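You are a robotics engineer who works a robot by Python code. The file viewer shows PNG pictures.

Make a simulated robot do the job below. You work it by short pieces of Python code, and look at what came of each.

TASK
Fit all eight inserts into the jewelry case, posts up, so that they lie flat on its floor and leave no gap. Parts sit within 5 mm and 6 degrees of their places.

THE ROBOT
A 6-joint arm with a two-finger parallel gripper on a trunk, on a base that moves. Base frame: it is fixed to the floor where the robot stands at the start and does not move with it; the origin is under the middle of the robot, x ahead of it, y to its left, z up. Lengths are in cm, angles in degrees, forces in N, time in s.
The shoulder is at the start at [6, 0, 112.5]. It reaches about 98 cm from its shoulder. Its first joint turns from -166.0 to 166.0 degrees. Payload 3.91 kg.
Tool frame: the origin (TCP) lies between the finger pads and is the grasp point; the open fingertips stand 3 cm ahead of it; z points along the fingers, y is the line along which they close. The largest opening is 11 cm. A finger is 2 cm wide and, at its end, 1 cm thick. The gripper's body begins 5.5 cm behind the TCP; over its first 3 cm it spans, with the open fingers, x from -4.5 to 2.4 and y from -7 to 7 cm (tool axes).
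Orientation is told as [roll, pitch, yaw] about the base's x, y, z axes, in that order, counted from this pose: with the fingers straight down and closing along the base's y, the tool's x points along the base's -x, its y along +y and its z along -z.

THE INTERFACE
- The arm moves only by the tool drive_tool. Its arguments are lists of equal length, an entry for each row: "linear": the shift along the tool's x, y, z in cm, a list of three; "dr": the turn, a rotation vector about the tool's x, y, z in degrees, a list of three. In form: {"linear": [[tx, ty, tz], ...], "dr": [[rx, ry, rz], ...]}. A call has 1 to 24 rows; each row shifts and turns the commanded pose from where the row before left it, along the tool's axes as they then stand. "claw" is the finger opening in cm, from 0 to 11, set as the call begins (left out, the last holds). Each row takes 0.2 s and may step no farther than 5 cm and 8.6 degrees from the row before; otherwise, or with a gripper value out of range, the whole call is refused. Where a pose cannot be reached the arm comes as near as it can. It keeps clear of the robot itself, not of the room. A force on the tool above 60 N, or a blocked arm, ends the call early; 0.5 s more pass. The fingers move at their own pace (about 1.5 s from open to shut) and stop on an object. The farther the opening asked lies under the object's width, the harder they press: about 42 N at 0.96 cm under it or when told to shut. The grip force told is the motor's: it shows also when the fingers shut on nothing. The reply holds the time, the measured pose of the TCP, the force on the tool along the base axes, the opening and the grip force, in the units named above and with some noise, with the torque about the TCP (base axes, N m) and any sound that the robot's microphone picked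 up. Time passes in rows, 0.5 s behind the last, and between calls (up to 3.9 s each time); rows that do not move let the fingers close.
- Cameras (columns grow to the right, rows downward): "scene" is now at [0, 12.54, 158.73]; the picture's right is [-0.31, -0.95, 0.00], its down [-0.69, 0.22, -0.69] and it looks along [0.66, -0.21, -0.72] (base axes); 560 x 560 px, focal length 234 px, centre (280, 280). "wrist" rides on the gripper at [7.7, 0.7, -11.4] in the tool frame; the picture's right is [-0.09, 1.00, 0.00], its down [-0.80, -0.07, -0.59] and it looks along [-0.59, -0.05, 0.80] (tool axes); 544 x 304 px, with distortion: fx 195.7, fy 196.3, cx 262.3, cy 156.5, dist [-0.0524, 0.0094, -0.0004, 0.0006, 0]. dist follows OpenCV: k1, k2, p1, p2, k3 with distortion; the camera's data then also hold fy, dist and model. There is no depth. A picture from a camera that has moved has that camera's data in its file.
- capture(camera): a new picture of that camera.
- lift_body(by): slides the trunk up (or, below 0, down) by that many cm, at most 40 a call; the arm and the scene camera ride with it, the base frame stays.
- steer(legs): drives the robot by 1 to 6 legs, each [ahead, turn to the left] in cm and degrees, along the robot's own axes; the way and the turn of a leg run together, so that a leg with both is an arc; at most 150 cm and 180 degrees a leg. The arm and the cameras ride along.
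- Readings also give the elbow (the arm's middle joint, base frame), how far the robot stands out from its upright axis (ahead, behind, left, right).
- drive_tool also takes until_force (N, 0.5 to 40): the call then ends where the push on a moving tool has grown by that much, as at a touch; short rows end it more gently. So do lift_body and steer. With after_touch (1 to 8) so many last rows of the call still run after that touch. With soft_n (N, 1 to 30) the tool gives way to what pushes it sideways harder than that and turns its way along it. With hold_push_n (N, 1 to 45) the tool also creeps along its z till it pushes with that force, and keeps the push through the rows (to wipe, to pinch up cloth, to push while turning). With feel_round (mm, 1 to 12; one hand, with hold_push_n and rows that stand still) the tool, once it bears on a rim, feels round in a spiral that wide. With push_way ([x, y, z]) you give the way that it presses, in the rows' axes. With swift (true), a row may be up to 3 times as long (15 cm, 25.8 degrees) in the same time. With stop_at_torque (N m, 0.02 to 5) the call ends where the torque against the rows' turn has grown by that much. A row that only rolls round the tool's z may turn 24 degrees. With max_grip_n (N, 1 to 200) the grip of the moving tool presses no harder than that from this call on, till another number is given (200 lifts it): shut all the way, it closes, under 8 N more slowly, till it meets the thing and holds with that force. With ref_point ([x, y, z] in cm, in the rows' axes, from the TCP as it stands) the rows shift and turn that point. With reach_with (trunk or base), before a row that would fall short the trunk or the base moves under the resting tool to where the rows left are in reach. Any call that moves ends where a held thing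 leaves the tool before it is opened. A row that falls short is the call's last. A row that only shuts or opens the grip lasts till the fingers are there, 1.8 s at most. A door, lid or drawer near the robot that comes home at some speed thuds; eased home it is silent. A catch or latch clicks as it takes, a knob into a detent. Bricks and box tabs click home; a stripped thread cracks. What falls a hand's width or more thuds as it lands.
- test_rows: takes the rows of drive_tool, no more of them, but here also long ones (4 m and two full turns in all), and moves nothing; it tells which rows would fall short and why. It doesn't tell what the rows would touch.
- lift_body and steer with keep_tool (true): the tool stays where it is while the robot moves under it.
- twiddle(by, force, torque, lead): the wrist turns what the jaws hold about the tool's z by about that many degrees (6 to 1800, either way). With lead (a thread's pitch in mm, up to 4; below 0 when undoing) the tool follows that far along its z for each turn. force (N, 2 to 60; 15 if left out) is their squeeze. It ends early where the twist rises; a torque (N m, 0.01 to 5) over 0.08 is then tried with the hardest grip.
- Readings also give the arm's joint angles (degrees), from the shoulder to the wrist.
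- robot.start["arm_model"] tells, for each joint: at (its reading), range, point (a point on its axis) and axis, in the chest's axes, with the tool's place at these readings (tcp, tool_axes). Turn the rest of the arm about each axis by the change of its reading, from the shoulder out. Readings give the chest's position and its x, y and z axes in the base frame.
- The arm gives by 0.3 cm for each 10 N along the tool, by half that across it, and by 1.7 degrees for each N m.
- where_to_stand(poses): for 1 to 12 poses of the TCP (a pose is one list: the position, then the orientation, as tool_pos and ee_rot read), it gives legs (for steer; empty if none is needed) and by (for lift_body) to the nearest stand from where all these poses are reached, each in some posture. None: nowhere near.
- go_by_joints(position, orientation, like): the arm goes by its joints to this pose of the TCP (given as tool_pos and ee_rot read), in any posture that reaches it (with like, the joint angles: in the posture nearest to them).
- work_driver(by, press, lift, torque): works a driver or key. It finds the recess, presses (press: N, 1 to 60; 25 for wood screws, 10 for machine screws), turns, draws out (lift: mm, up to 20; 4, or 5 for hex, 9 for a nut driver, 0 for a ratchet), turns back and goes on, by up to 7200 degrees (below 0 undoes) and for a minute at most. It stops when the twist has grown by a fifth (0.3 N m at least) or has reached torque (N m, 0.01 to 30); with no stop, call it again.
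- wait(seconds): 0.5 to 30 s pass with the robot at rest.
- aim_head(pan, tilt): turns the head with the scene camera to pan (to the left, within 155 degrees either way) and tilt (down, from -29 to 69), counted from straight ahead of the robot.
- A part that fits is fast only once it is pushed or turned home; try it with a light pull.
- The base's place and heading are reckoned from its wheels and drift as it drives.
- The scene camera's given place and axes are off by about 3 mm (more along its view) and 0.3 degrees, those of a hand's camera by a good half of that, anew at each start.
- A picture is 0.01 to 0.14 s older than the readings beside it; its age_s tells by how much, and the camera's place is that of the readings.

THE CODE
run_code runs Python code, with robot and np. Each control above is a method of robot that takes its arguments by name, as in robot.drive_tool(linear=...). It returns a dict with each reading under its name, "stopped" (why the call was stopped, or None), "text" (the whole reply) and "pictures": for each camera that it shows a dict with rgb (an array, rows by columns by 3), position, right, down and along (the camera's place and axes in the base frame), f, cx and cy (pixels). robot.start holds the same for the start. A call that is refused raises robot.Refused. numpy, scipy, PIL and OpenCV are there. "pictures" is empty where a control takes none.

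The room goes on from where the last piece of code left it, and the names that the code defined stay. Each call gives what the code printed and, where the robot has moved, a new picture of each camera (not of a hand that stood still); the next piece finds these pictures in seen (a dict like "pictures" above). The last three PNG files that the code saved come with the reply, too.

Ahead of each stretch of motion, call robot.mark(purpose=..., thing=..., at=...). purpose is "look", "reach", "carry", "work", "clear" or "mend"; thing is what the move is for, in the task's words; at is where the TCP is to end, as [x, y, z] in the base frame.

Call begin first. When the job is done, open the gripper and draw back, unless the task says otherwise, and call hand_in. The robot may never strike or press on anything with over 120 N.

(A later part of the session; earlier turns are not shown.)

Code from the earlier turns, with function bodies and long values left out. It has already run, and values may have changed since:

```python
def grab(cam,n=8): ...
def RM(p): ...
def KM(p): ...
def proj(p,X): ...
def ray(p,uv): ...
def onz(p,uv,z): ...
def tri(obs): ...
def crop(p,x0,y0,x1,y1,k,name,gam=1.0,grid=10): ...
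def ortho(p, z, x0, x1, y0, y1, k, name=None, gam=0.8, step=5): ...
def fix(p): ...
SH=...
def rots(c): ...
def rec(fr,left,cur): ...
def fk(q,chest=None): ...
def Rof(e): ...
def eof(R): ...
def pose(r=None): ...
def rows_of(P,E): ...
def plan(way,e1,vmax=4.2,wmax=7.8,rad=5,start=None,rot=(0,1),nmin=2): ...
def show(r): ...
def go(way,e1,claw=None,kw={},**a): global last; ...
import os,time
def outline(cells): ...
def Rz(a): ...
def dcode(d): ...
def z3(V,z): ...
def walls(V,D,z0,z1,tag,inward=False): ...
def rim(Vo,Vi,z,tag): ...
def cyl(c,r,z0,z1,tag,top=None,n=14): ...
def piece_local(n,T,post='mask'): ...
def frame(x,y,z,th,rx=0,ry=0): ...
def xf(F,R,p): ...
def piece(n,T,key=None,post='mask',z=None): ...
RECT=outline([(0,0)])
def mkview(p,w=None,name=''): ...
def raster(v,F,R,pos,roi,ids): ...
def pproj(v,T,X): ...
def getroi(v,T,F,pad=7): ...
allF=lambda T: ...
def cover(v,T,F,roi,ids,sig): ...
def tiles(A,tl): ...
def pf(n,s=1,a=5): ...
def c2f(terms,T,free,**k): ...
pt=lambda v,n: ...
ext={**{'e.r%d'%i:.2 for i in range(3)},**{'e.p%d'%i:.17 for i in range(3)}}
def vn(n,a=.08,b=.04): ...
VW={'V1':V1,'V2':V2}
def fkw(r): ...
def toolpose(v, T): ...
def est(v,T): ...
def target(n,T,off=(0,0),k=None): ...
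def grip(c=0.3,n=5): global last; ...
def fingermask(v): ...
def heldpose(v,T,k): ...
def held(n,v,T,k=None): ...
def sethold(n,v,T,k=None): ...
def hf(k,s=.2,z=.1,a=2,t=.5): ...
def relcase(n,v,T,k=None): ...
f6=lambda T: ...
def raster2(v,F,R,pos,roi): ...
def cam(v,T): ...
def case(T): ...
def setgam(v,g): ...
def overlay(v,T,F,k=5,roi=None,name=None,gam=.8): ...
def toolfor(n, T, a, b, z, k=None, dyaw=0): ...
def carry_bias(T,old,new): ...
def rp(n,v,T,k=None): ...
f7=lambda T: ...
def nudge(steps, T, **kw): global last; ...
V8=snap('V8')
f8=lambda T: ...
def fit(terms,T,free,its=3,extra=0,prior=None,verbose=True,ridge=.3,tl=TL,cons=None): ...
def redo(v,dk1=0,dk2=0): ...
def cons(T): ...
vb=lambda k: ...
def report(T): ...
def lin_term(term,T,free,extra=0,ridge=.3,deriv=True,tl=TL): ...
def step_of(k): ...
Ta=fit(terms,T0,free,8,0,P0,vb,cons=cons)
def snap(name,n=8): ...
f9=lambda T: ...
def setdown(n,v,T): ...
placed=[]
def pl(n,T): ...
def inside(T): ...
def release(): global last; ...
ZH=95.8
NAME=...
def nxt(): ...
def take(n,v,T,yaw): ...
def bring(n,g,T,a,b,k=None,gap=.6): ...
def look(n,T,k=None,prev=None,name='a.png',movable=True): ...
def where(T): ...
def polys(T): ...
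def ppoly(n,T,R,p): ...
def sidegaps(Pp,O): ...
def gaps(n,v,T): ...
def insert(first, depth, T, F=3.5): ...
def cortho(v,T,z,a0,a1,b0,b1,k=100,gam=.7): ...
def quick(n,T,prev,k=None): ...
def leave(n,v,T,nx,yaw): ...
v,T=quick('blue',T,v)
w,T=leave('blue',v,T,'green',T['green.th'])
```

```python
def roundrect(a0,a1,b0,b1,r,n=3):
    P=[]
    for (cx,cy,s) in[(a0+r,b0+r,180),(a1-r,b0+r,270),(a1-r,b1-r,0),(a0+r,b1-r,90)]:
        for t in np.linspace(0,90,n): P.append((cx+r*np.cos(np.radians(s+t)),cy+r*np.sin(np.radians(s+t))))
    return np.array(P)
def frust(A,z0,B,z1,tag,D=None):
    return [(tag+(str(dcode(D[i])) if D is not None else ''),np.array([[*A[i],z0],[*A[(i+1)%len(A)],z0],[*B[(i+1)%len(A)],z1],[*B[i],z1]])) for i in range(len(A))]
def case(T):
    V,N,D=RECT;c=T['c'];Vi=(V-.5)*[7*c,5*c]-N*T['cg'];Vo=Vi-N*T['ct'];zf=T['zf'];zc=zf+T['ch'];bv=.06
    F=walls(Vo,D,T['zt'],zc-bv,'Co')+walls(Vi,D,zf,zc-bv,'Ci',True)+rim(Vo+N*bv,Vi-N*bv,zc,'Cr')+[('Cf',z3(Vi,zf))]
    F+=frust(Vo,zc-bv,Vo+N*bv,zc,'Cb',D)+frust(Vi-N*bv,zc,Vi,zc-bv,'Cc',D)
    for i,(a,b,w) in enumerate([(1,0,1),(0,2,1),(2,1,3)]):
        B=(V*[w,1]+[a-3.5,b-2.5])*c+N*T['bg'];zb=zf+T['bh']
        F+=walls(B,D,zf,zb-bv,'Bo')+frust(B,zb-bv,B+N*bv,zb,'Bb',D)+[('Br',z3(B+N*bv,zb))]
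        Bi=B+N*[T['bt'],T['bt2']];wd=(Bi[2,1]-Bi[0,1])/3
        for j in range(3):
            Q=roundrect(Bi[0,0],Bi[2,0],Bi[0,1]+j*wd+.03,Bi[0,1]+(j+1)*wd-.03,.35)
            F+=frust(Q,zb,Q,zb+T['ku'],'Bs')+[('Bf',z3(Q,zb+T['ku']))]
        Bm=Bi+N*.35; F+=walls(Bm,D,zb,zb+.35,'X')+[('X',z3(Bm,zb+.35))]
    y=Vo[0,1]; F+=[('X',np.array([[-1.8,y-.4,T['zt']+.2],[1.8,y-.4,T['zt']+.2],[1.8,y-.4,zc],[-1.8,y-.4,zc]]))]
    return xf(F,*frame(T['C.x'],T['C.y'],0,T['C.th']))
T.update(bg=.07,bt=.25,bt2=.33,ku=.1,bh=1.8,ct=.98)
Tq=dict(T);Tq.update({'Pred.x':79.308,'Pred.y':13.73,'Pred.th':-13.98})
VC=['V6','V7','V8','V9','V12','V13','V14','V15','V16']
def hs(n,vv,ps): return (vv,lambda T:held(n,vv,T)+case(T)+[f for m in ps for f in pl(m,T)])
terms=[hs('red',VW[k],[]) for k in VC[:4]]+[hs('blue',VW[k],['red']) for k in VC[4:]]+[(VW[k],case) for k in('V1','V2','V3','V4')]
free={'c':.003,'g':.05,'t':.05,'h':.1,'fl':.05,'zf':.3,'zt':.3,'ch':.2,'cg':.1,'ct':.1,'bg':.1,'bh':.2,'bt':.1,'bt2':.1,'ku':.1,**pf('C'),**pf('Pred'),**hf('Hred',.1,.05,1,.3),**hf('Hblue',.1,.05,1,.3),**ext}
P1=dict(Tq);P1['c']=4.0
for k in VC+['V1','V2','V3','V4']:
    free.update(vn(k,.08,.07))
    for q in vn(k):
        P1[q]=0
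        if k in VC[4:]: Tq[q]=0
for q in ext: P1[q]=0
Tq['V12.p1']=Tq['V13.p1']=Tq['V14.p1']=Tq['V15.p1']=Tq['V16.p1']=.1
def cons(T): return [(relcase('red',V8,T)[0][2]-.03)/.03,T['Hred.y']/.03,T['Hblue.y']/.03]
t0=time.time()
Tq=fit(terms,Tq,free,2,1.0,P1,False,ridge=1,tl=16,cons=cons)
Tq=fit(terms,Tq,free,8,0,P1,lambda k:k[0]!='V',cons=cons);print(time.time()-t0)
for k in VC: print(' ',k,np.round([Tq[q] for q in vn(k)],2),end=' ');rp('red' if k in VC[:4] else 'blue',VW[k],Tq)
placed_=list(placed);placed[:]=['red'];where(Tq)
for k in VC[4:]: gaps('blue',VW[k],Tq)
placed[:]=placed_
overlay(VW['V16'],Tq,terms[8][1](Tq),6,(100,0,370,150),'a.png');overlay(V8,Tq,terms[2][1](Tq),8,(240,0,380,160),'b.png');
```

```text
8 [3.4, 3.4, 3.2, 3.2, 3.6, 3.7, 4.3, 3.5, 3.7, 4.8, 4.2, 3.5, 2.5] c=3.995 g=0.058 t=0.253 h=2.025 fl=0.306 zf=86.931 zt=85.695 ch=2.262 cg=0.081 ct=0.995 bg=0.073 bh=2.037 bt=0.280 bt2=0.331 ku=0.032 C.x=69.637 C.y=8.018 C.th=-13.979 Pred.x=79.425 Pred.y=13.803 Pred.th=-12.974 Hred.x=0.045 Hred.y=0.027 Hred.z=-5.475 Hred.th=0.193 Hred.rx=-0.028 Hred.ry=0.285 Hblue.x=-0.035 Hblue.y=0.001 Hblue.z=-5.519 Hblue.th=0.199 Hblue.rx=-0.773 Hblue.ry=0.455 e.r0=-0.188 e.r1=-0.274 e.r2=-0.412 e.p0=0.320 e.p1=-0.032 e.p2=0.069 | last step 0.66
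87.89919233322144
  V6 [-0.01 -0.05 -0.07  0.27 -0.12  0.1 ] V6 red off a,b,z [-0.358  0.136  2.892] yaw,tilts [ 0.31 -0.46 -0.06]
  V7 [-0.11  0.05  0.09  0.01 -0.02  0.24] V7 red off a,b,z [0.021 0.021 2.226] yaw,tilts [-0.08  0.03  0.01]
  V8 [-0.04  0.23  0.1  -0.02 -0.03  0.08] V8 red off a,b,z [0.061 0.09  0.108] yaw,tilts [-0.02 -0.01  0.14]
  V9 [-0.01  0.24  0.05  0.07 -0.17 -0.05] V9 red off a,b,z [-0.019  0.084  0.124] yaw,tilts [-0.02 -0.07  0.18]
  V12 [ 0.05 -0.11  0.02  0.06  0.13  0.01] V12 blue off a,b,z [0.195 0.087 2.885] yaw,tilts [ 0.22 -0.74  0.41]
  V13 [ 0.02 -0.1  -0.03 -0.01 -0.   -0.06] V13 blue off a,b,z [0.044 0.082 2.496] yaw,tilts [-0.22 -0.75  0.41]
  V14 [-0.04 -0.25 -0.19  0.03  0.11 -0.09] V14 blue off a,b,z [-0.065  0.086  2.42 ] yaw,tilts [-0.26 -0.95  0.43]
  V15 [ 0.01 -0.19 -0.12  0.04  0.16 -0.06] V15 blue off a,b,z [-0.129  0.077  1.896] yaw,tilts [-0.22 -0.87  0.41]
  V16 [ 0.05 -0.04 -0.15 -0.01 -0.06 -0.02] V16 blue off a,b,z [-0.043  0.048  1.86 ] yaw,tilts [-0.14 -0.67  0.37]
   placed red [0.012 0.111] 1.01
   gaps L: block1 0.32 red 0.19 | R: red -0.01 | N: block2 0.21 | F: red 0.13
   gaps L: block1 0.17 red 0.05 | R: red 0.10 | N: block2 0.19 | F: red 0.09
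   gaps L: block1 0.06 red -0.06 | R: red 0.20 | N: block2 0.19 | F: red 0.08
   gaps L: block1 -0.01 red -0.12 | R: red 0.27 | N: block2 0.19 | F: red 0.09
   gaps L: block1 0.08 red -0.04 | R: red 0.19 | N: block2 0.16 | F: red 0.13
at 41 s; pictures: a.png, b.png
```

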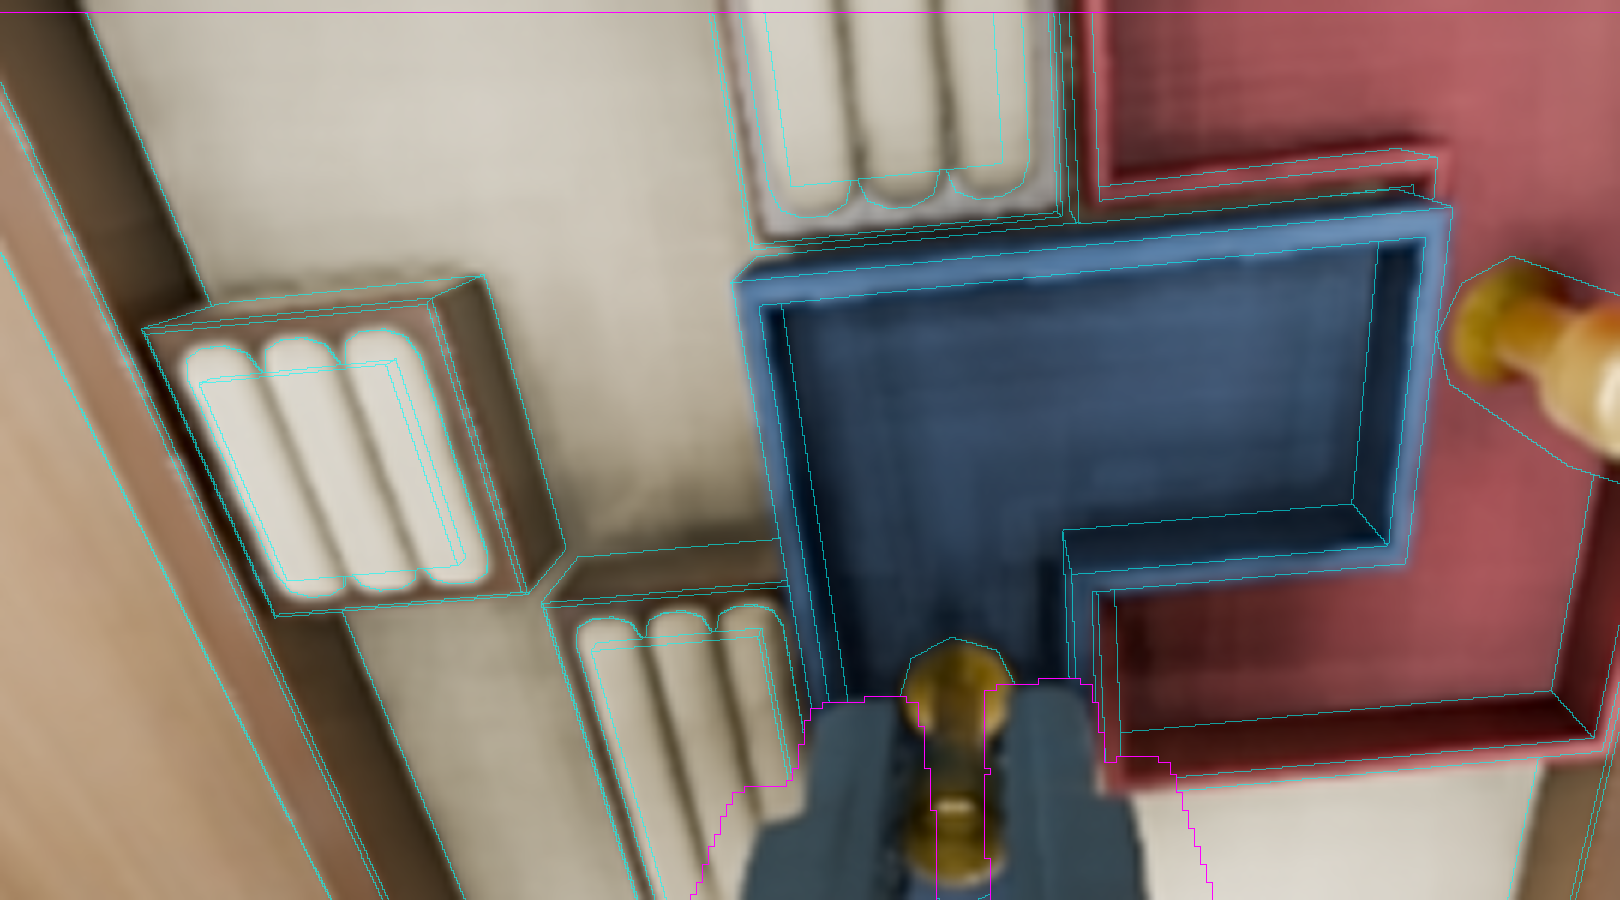

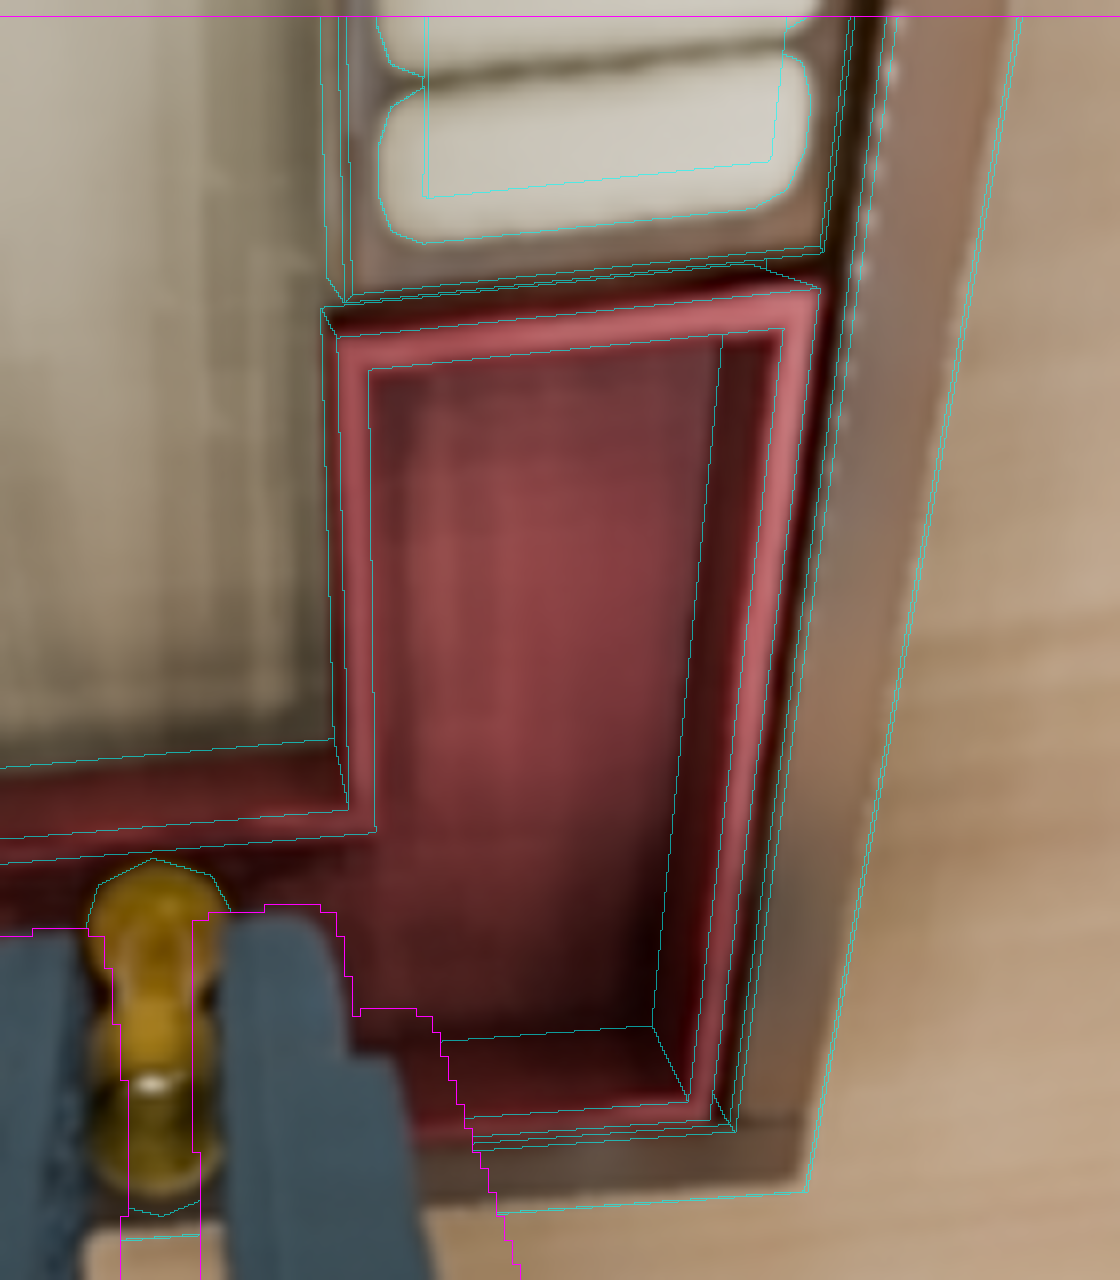

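```python
def case(T):
    V,N,D=RECT;c=T['c'];Vi=(V-.5)*[7*c,5*c]-N*T['cg'];Vo=Vi-N*T['ct'];zf=T['zf'];zc=zf+T['ch']
    F=walls(Vo,D,T['zt'],zc,'Co')+walls(Vi,D,zf,zc,'Ci',True)+rim(Vo,Vi,zc,'Cr')+[('Cf',z3(Vi,zf))]
    for i,(a,b,w) in enumerate([(1,0,1),(0,2,1),(2,1,3)]):
        B0=(V*[w,1]+[a-3.5,b-2.5])*c;B=B0+N*T['bg'];zb=zf+T['bh']
        F+=walls(B,D,zf,zb,'Bo')+[('Br',z3(B,zb))]
        Bi=B0+N*[T['bt'],T['bt2']];wd=(Bi[2,1]-Bi[0,1])/3
        for j in range(3):
            Q=roundrect(Bi[0,0],Bi[2,0],Bi[0,1]+j*wd+.03,Bi[0,1]+(j+1)*wd-.03,.35)
            F+=frust(Q,zb,Q,zb+T['ku'],'Bf')+[('Bf',z3(Q,zb+T['ku']))]
        Bm=Bi+N*.35; F+=walls(Bm,D,zb,zb+.35,'X')+[('X',z3(Bm,zb+.35))]
    y=Vo[0,1]; F+=[('X',np.array([[-1.8,y-.4,T['zt']+.2],[1.8,y-.4,T['zt']+.2],[1.8,y-.4,zc],[-1.8,y-.4,zc]]))]
    return xf(F,*frame(T['C.x'],T['C.y'],0,T['C.th']))
Tq=dict(T);Tq.update({'Pred.x':79.32,'Pred.y':13.78,'Pred.th':-13.98},bg=.08,bt=.35,bt2=.4,ku=.25,bh=1.7,ct=Ta['ct'])
for k,x in zip(VC[4:],[.14,.12,.14,.14,.2]): Tq[k+'.p1']+=0
P1=dict(Tq);P1['c']=4.
for k in VC+['V1','V2','V3','V4']:
    for q in vn(k): P1[q]=0
for q in ext: P1[q]=0
def cons(T): return [(relcase('red',V8,T)[0][2]-.03)/.02,T['Hred.y']/.02,T['Hblue.y']/.02,(T['Pred.th']-T['C.th'])/.15]
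t0=time.time()
Tq=fit(terms,Tq,{k:s for k,s in free.items() if k[0]=='V' or k in('bt','bt2','ku','bh','bg','Pred.x','Pred.y')},4,0,P1,lambda k:k[0]!='V',ridge=1.5,tl=16,cons=cons)
Tq=fit(terms,Tq,free,7,0,P1,lambda k:k[0]!='V',ridge=1.5,tl=16,cons=cons);print(time.time()-t0)
for k in VC: print(' ',k,np.round([Tq[q] for q in vn(k)],2),end=' ');rp('red' if k in VC[:4] else 'blue',VW[k],Tq)
placed[:]=['red'];where(Tq)
for k in VC[4:]: gaps('blue',VW[k],Tq)
placed[:]=placed_
overlay(VW['V16'],Tq,terms[8][1](Tq),5,(100,0,420,150),'a.png');overlay(V8,Tq,terms[2][1](Tq),8,(240,0,380,160),'b.png');
```

```text
4 [4.2, 3.9, 3.9, 3.9, 4.3, 4.4, 4.5, 4.7, 4.8, 4.6, 5.4, 4.3, 3.1] bg=0.084 bh=1.869 bt=0.372 bt2=0.445 ku=0.236 Pred.x=79.334 Pred.y=13.834 | last step 0.74
7 [4.4, 4.2, 4.0, 4.0, 4.1, 4.3, 4.3, 4.3, 4.5, 5.5, 5.7, 4.2, 3.4] c=3.991 g=0.055 t=0.258 h=2.304 fl=0.501 zf=87.148 zt=85.828 ch=2.188 cg=0.135 ct=0.932 bg=0.107 bh=2.125 bt=0.378 bt2=0.467 ku=0.232 C.x=69.709 C.y=8.043 C.th=-14.173 Pred.x=79.508 Pred.y=13.865 Pred.th=-14.246 Hred.x=0.067 Hred.y=0.023 Hred.z=-5.491 Hred.th=0.208 Hred.rx=0.650 Hred.ry=0.196 Hblue.x=-0.021 Hblue.y=-0.015 Hblue.z=-5.534 Hblue.th=0.117 Hblue.rx=-0.388 Hblue.ry=0.470 e.r0=-0.152 e.r1=-0.089 e.r2=-0.165 e.p0=0.236 e.p1=0.146 e.p2=-0.107 | last step 0.41
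68.58506155014038
  V6 [-0.12  0.21 -0.03  0.18 -0.02 -0.08] V6 red off a,b,z [-0.335  0.08   2.871] yaw,tilts [ 0.64 -0.24  0.84]
  V7 [-0.16  0.12  0.01  0.02  0.07  0.13] V7 red off a,b,z [ 0.006 -0.007  2.136] yaw,tilts [0.24 0.18 0.7 ]
  V8 [-0.08  0.23  0.06  0.02  0.06  0.  ] V8 red off a,b,z [ 0.036  0.068 -0.005] yaw,tilts [0.23 0.13 0.8 ]
  V9 [-0.04  0.21 -0.02  0.12 -0.09 -0.11] V9 red off a,b,z [-0.044  0.069 -0.009] yaw,tilts [0.22 0.05 0.79]
  V12 [ 0.08 -0.06  0.09  0.04  0.12 -0.03] V12 blue off a,b,z [0.209 0.004 2.674] yaw,tilts [ 0.31 -0.26  0.45]
  V13 [ 0.08 -0.09  0.07 -0.02  0.01 -0.08] V13 blue off a,b,z [ 7.400e-02 -2.000e-03  2.273e+00] yaw,tilts [-0.17 -0.29  0.47]
  V14 [ 0.01 -0.11 -0.03 -0.07  0.16 -0.07] V14 blue off a,b,z [ 0.025 -0.053  2.187] yaw,tilts [-0.19 -0.35  0.48]
  V15 [-0.06 -0.18 -0.08  0.03  0.12 -0.08] V15 blue off a,b,z [-0.105 -0.016  1.665] yaw,tilts [-0.13 -0.46  0.35]
  V16 [ 0.09 -0.25 -0.15  0.07 -0.07  0.  ] V16 blue off a,b,z [ 0.002 -0.029  1.603] yaw,tilts [-0.15 -0.45  0.43]
   placed red [-0.062  0.093] -0.07
   gaps L: block1 0.36 red 0.35 | R: red -0.16 | N: block2 0.16 | F: red 0.18
   gaps L: block1 0.23 red 0.26 | R: red -0.05 | N: block2 0.14 | F: red 0.19
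   gaps L: block1 0.18 red 0.21 | R: red 0.00 | N: block2 0.09 | F: red 0.24
   gaps L: block1 0.05 red 0.08 | R: red 0.14 | N: block2 0.13 | F: red 0.21
   gaps L: block1 0.16 red 0.19 | R: red 0.03 | N: block2 0.12 | F: red 0.22
at 41 s; pictures: a.png, b.png
```

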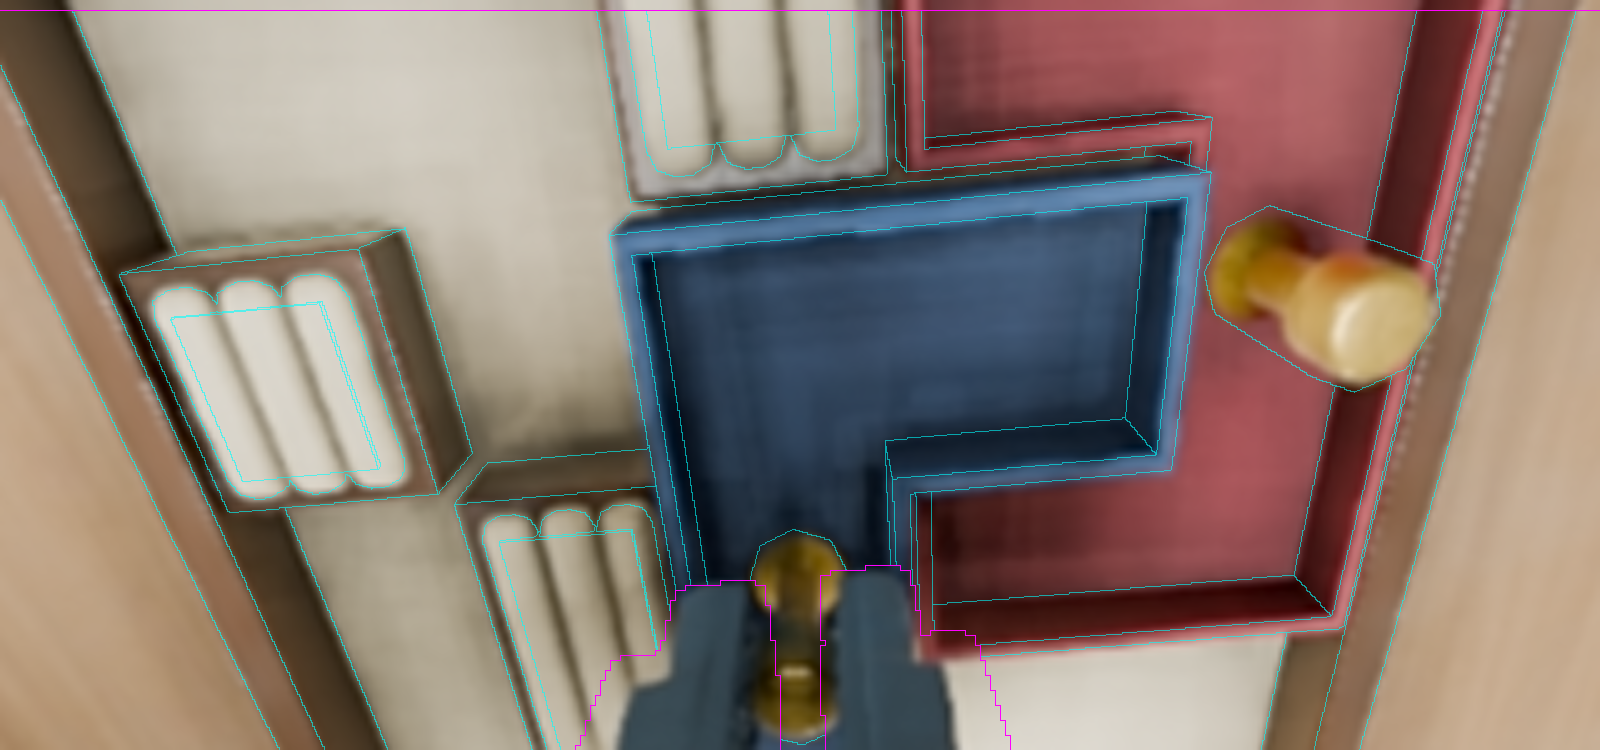

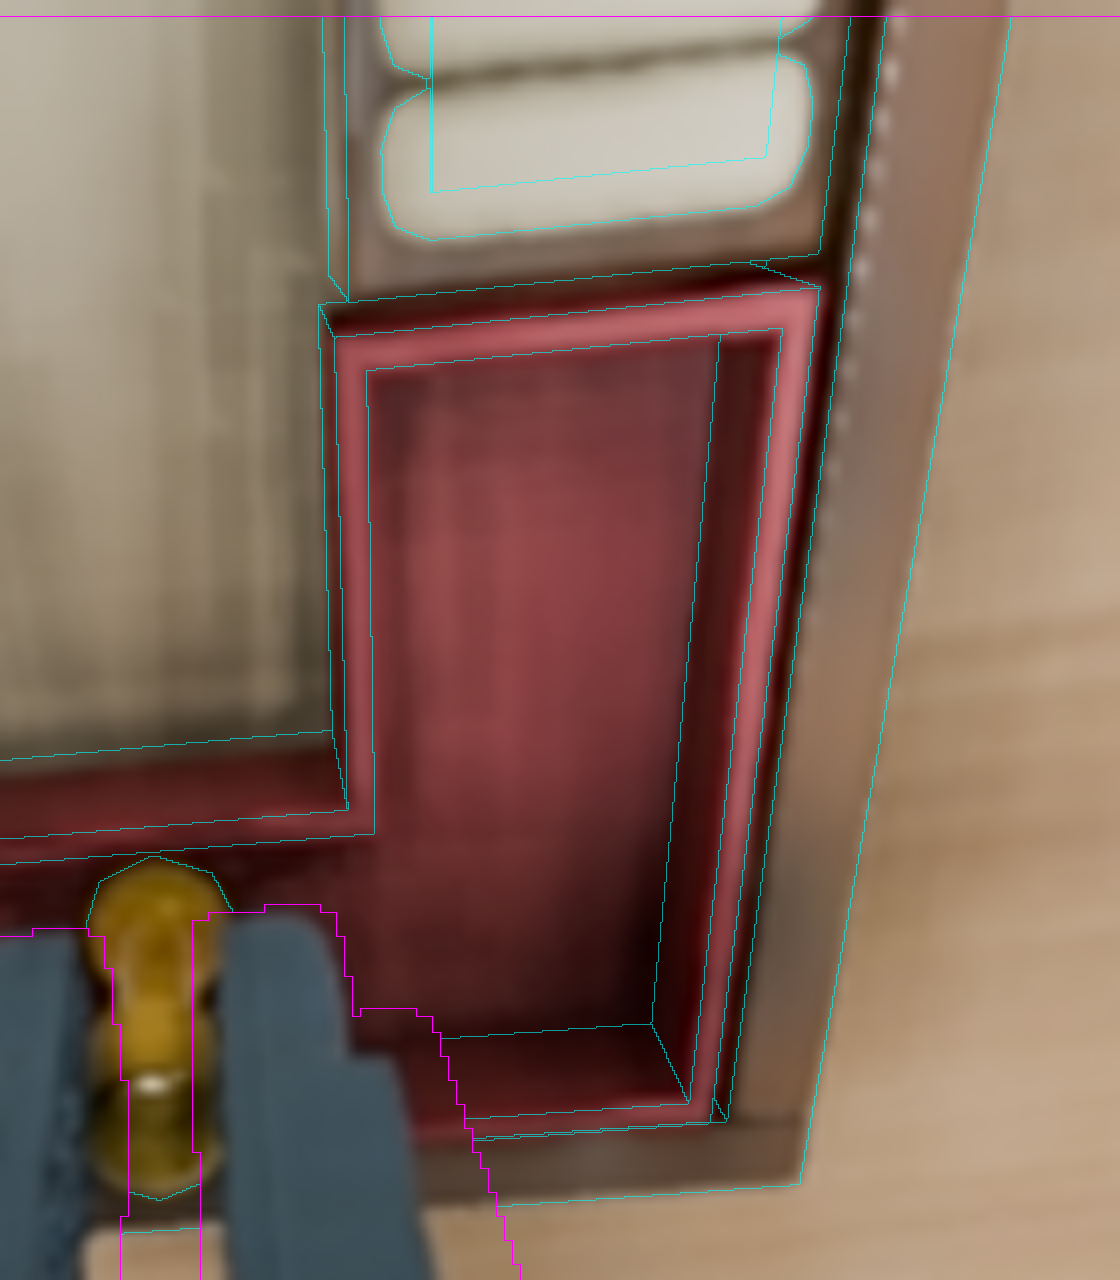

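```python
T.update(bg=.084,bh=1.87,bt=.372,bt2=.445,ku=.236,cg=.05)
for m,o in(('red',(-.04,.08)),('blue',(-.03,-.1))):
    (T['P'+m+'.x'],T['P'+m+'.y']),T['P'+m+'.th']=target(m,T,o)
def look(n,T,k=None,prev=None,name='a.png',coarse=False,casefree=False):
    v=nxt();f=lambda T:held(n,v,T)+inside(T)
    if prev: T=carry_bias(T,prev['name'],v['name'])
    P=dict(T)
    for q in vn(v['name']): P[q]=0
    fv=vn(v['name'],.08,.1)
    if not prev: T=fit([(v,f)],T,fv,3,1.2,P,False,ridge=1.5,tl=20)
    T=fit([(v,f)],T,{**fv,**hf('H'+n,.05,.02,.5,.1)},3,0,P,False,ridge=1,tl=16)
    fr_={**fv,**hf('H'+n,.05,.02,.5,.1)}
    for m in placed: fr_.update(pf('P'+m,.06,.3))
    T=fit([(v,f)],T,fr_,6,0,P,lambda k:k[0]!='P',ridge=.6);rp(n,v,T,k);where(T);gaps(n,v,T)
    overlay(v,T,f(T),4,(60,0,460,190),name);return v,T
g,T=take('green',w,T,T['green.th'])
bring('green',g,T,.15,-.05,gap=.45)
v,T=look('green',T);crop(v['p'],150,0,380,180,6,'b.png',.7,20);
```

```text
{'stopped': None, 'time_s': 42.3, 'tool_pos': [69.62, -32.03, 92.24], 'ee_rot': [0.2, 0.1, -5.0], 'ft_force': [-0.4, 0.3, -0.1], 'moment': [0.01, -0.01, -0.03], 'gripper_width': 3.27, 'grip_force': 0.0, 'joint angles': [20.2, 49.1, 0.0, 85.2, 0.1, 46.0, -24.8]}
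{'stopped': None, 'time_s': 43.0, 'tool_pos': [69.61, -32.03, 92.22], 'ee_rot': [0.1, 0.1, -5.1], 'ft_force': [0.9, 0.1, 0.3], 'moment': [-0.03, 0.02, -0.01], 'gripper_width': 1.23, 'grip_force': 40.2, 'joint angles': [20.2, 49.1, 0.0, 85.2, 0.0, 46.0, -24.8]}
3 [2.1] Hgreen.x=0.051 Hgreen.y=-0.022 Hgreen.z=-5.563 Hgreen.th=-0.192 Hgreen.rx=-0.118 Hgreen.ry=-0.770 | last step 0.09
to [74.79  4.45 95.22] [  0.12   0.77 -13.82]
{'stopped': None, 'time_s': 46.8, 'tool_pos': [74.9, 4.18, 95.23], 'ee_rot': [0.2, 0.6, -14.0], 'ft_force': [0.1, -0.3, -0.4], 'moment': [-0.01, 0.0, 0.02], 'gripper_width': 1.23, 'grip_force': 39.6, 'joint angles': [-14.9, 43.5, 0.0, 90.8, 0.4, 46.4, 18.9]}
5 [3.8] V21.r0=-0.149 V21.r1=0.024 V21.r2=-0.040 V21.p0=-0.001 V21.p1=0.009 V21.p2=-0.230 Hgreen.x=0.061 Hgreen.y=-0.023 Hgreen.z=-5.578 Hgreen.th=-0.042 Hgreen.rx=-0.111 Hgreen.ry=-0.752 | last step 0.12
V21 green off a,b,z [ 0.327 -0.032  2.705] yaw,tilts [ 0.22  0.19 -0.25]
   placed red [-0.082  0.085] -0.05
   placed blue [-0.149 -0.062] -0.07
   gaps L: red 0.51 | R:  | N: blue 0.14 | F: wall 0.13
at 47 s; pictures: scene, wrist, a.png, b.png
```

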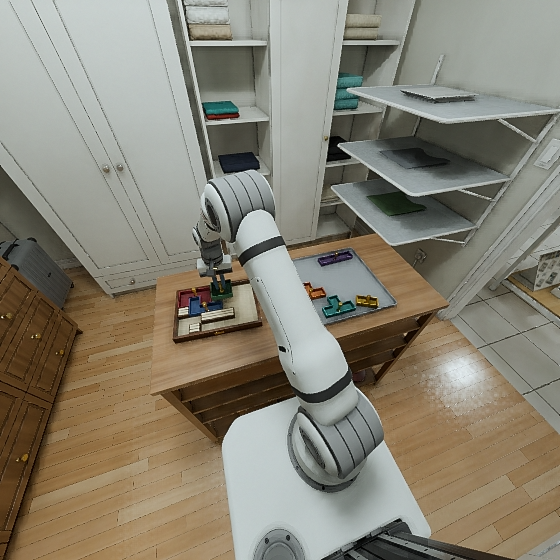

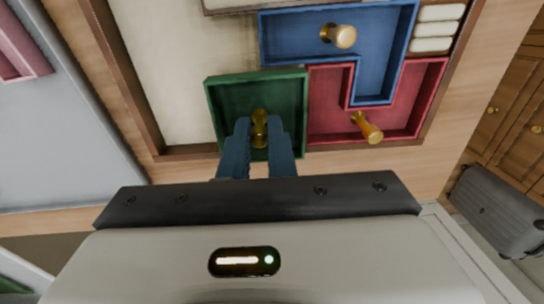

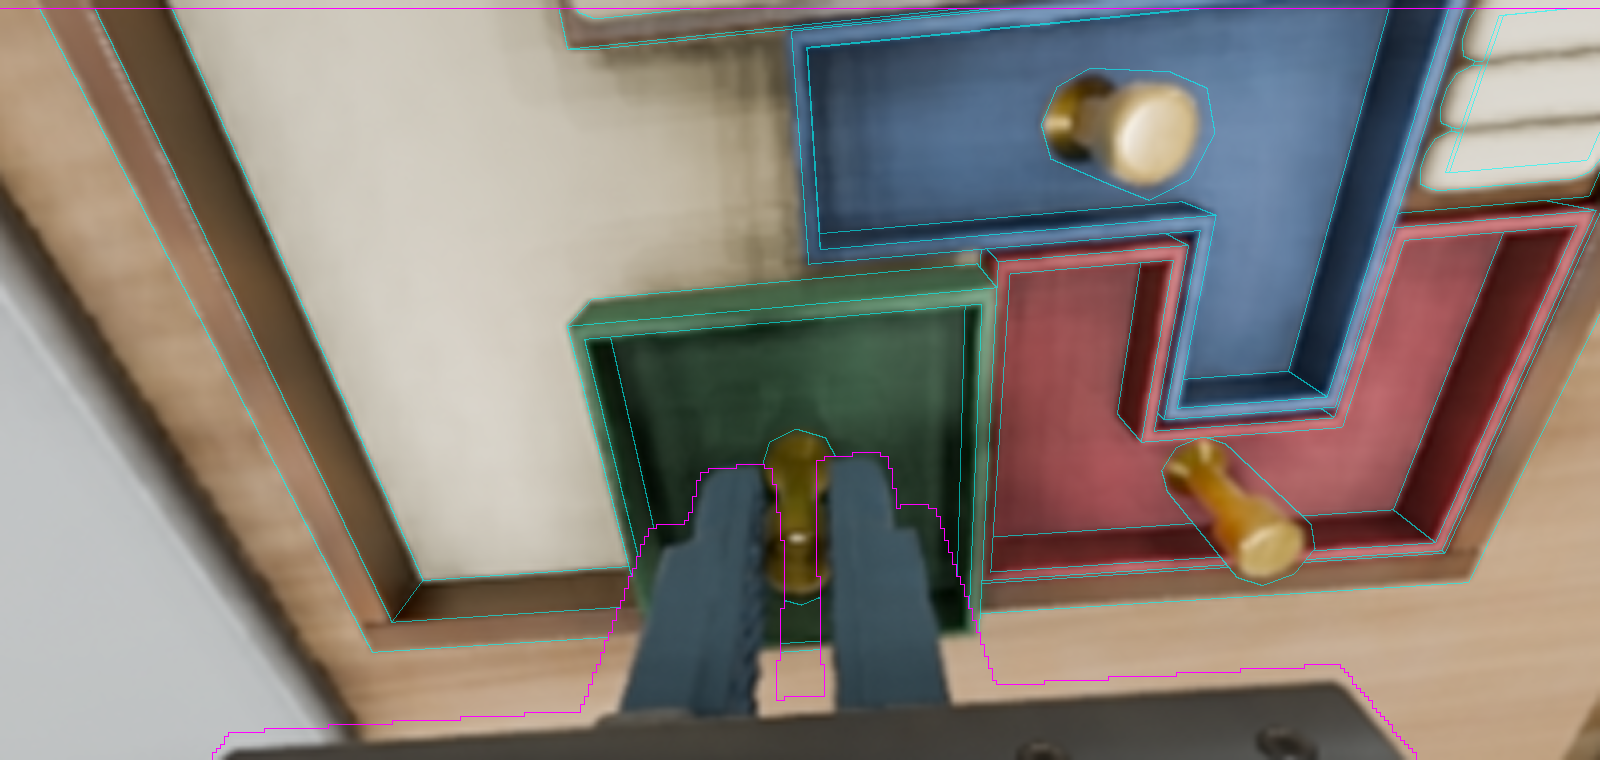

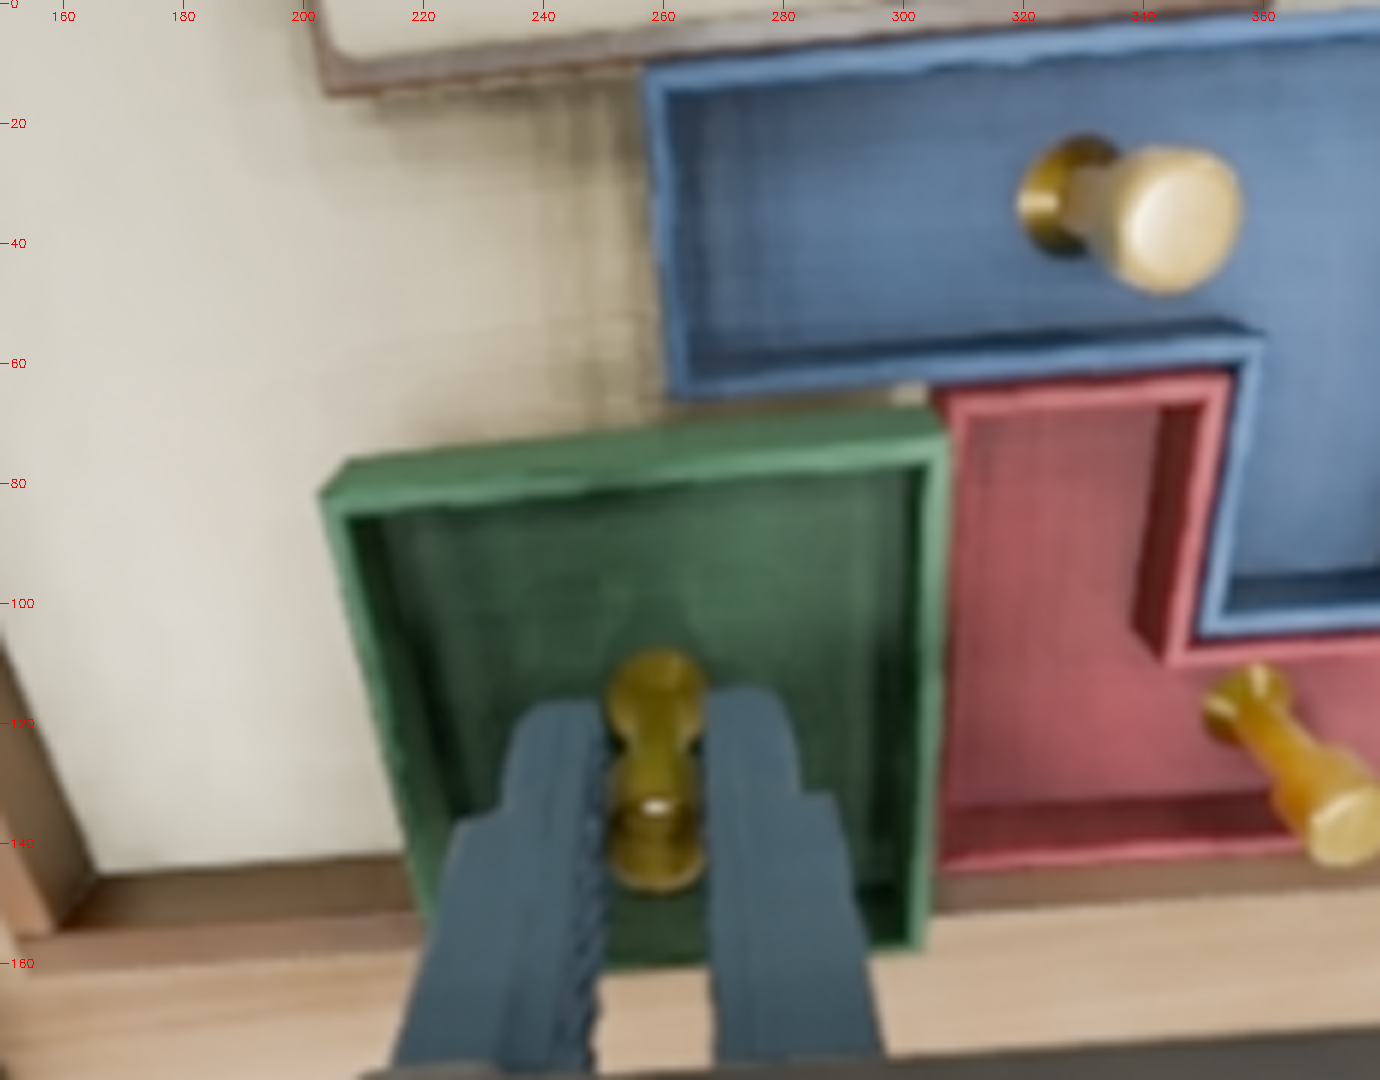

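```python
insert([(-.12,0,-.15),(-.1,0,-.15)],2.5,T)
v,T=look('green',T,prev=v)
```

```text
{'stopped': "stopped in row 14: the force on the tool changed by as much as was asked; the commanded pose now lies on the row's line, as far along as the tool got", 'time_s': 50.4, 'tool_pos': [74.91, 4.49, 92.69], 'ee_rot': [0.2, 0.5, -13.9], 'ft_force': [-0.1, -0.2, 1.6], 'moment': [-0.02, -0.07, 0.02], 'gripper_width': 1.23, 'grip_force': 39.4, 'joint angles': [-15.2, 45.8, 0.0, 90.9, 0.4, 43.8, 19.1]}
sank 2.54 of 2.50
6 [4.0] V22.r0=-0.204 V22.r1=-0.050 V22.r2=-0.085 V22.p0=-0.011 V22.p1=-0.139 V22.p2=-0.056 Hgreen.x=0.052 Hgreen.y=-0.030 Hgreen.z=-5.570 Hgreen.th=-0.105 Hgreen.rx=-0.102 Hgreen.ry=-0.643 | last step 0.06
V22 green off a,b,z [ 0.012 -0.072  0.224] yaw,tilts [ 0.13  0.22 -0.25]
   placed red [-0.097  0.077] -0.05
   placed blue [-0.187 -0.064] -0.12
   gaps L: red 0.22 | R:  | N: blue 0.11 | F: wall 0.17
at 50 s; pictures: scene, wrist, a.png
```

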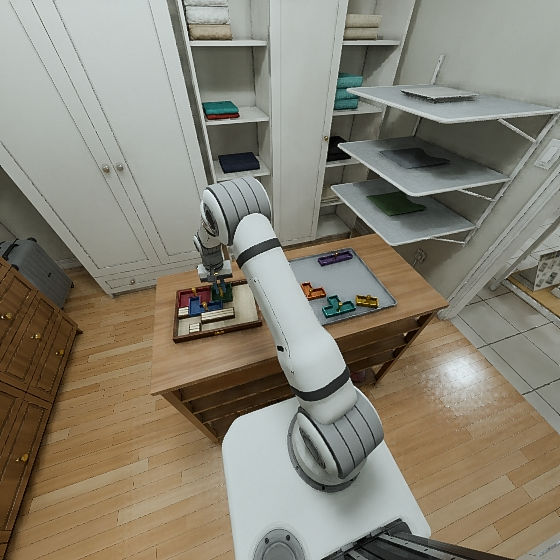

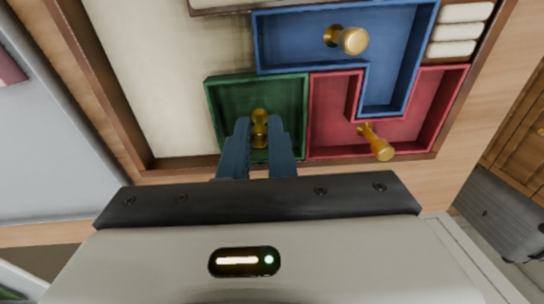

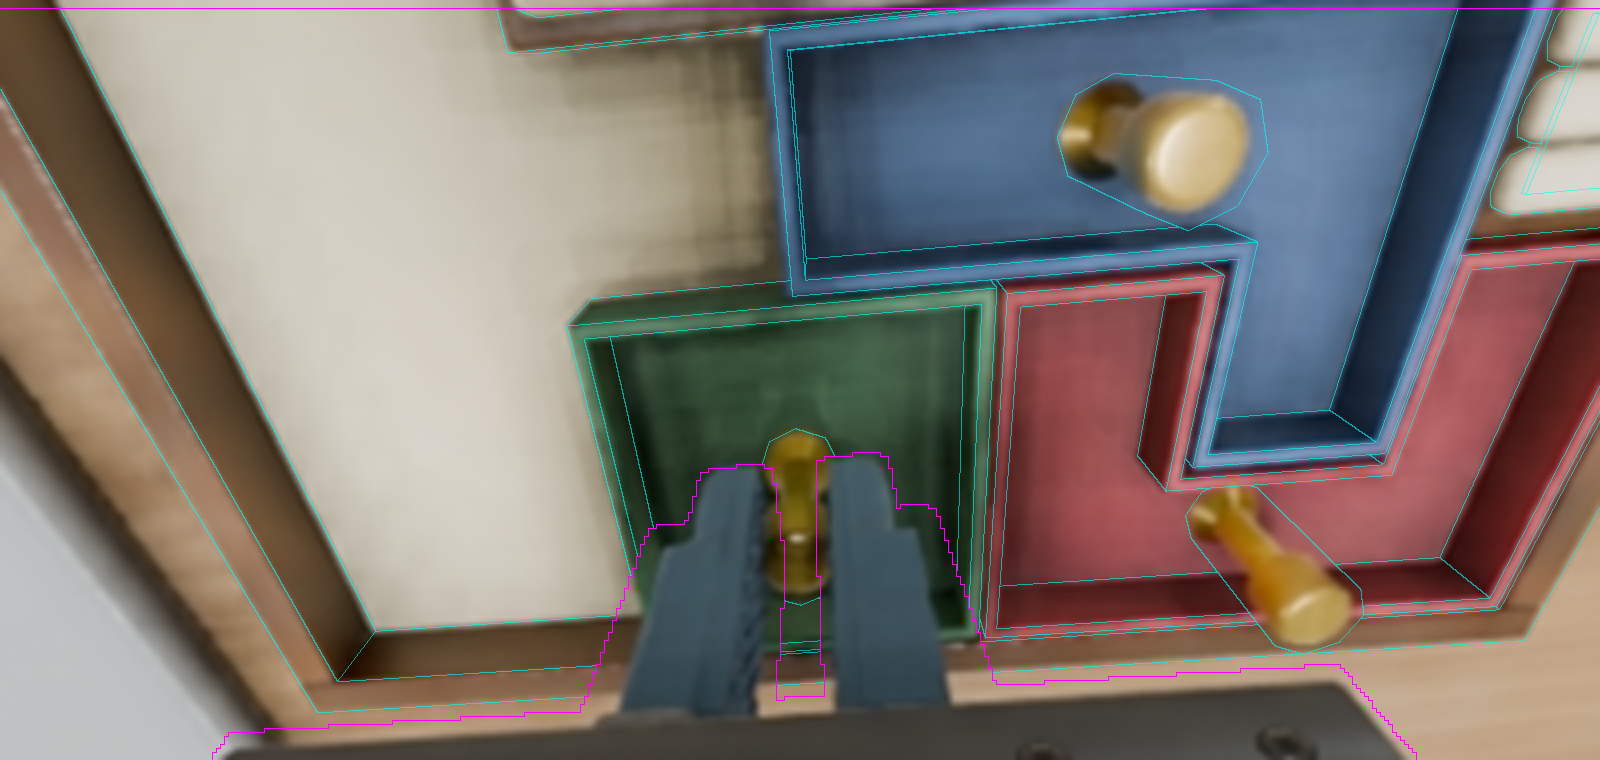

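```python
def quick(n,T,prev,k=None):
    v=nxt();f=lambda T:held(n,v,T)+inside(T);T=carry_bias(T,prev['name'],v['name']);P=dict(T)
    for q in vn(v['name']): P[q]=0
    fr_={**vn(v['name'],.08,.1),**hf('H'+n,.05,.02,.5,.1)}
    T=fit([(v,f)],T,fr_,3,0,P,False,ridge=1,tl=16)
    for m in placed: fr_.update(pf('P'+m,.06,.3))
    T=fit([(v,f)],T,fr_,5,0,P,False,ridge=.6);rp(n,v,T,k);where(T);gaps(n,v,T);overlay(v,T,f(T),4,(60,0,460,190),'b.png');return v,T
robot.mark(purpose='carry',thing=NAME['green'],at=[75.1,4.65,92.7])
nudge([(-.1,.09,0),(-.09,.09,0)],T,until_force=3)
v,T=quick('green',T,v)
w,T=leave('green',v,T,'yellow',T['yellow.th'])
```

```text
{'stopped': None, 'time_s': 51.1, 'tool_pos': [75.04, 4.67, 92.84], 'ee_rot': [0.2, 0.6, -14.0], 'ft_force': [-1.0, 0.2, 0.3], 'moment': [0.02, 0.02, 0.0], 'gripper_width': 1.23, 'grip_force': 40.0, 'joint angles': [-15.3, 46.0, 0.0, 90.5, 0.5, 44.1, 19.2]}
V23 green off a,b,z [-0.116 -0.015  0.293] yaw,tilts [ 0.11  0.21 -0.31]
   placed red [-0.118  0.067] 0.01
   placed blue [-0.194 -0.042] 0.07
   gaps L: red 0.12 | R:  | N: blue 0.14 | F: wall 0.12
{'stopped': None, 'time_s': 51.8, 'tool_pos': [75.07, 4.66, 92.81], 'ee_rot': [0.2, 0.6, -14.0], 'ft_force': [0.6, -0.1, 0.3], 'moment': [0.0, -0.01, -0.01], 'gripper_width': 3.25, 'grip_force': 0.0, 'joint angles': [-15.3, 46.0, 0.0, 90.5, 0.5, 44.1, 19.2]}
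{'stopped': None, 'time_s': 56.3, 'tool_pos': [46.12, -43.75, 95.71], 'ee_rot': [0.0, 0.1, -37.3], 'ft_force': [-1.1, 0.1, 0.1], 'moment': [-0.03, 0.0, 0.01], 'gripper_width': 3.25, 'grip_force': 0.1, 'joint angles': [45.1, 35.3, 0.0, 106.5, 0.1, 38.4, -17.4]}
2 [4.8] yellow.x=45.727 yellow.y=-43.633 yellow.th=-37.697 | last step 0.10
(array([ 45.93355341, -43.7542786 ,  95.68741442]), array([ -0.06604136,   0.17451338, -37.31968176]))
at 56 s; pictures: scene, wrist, b.png, a.png
```

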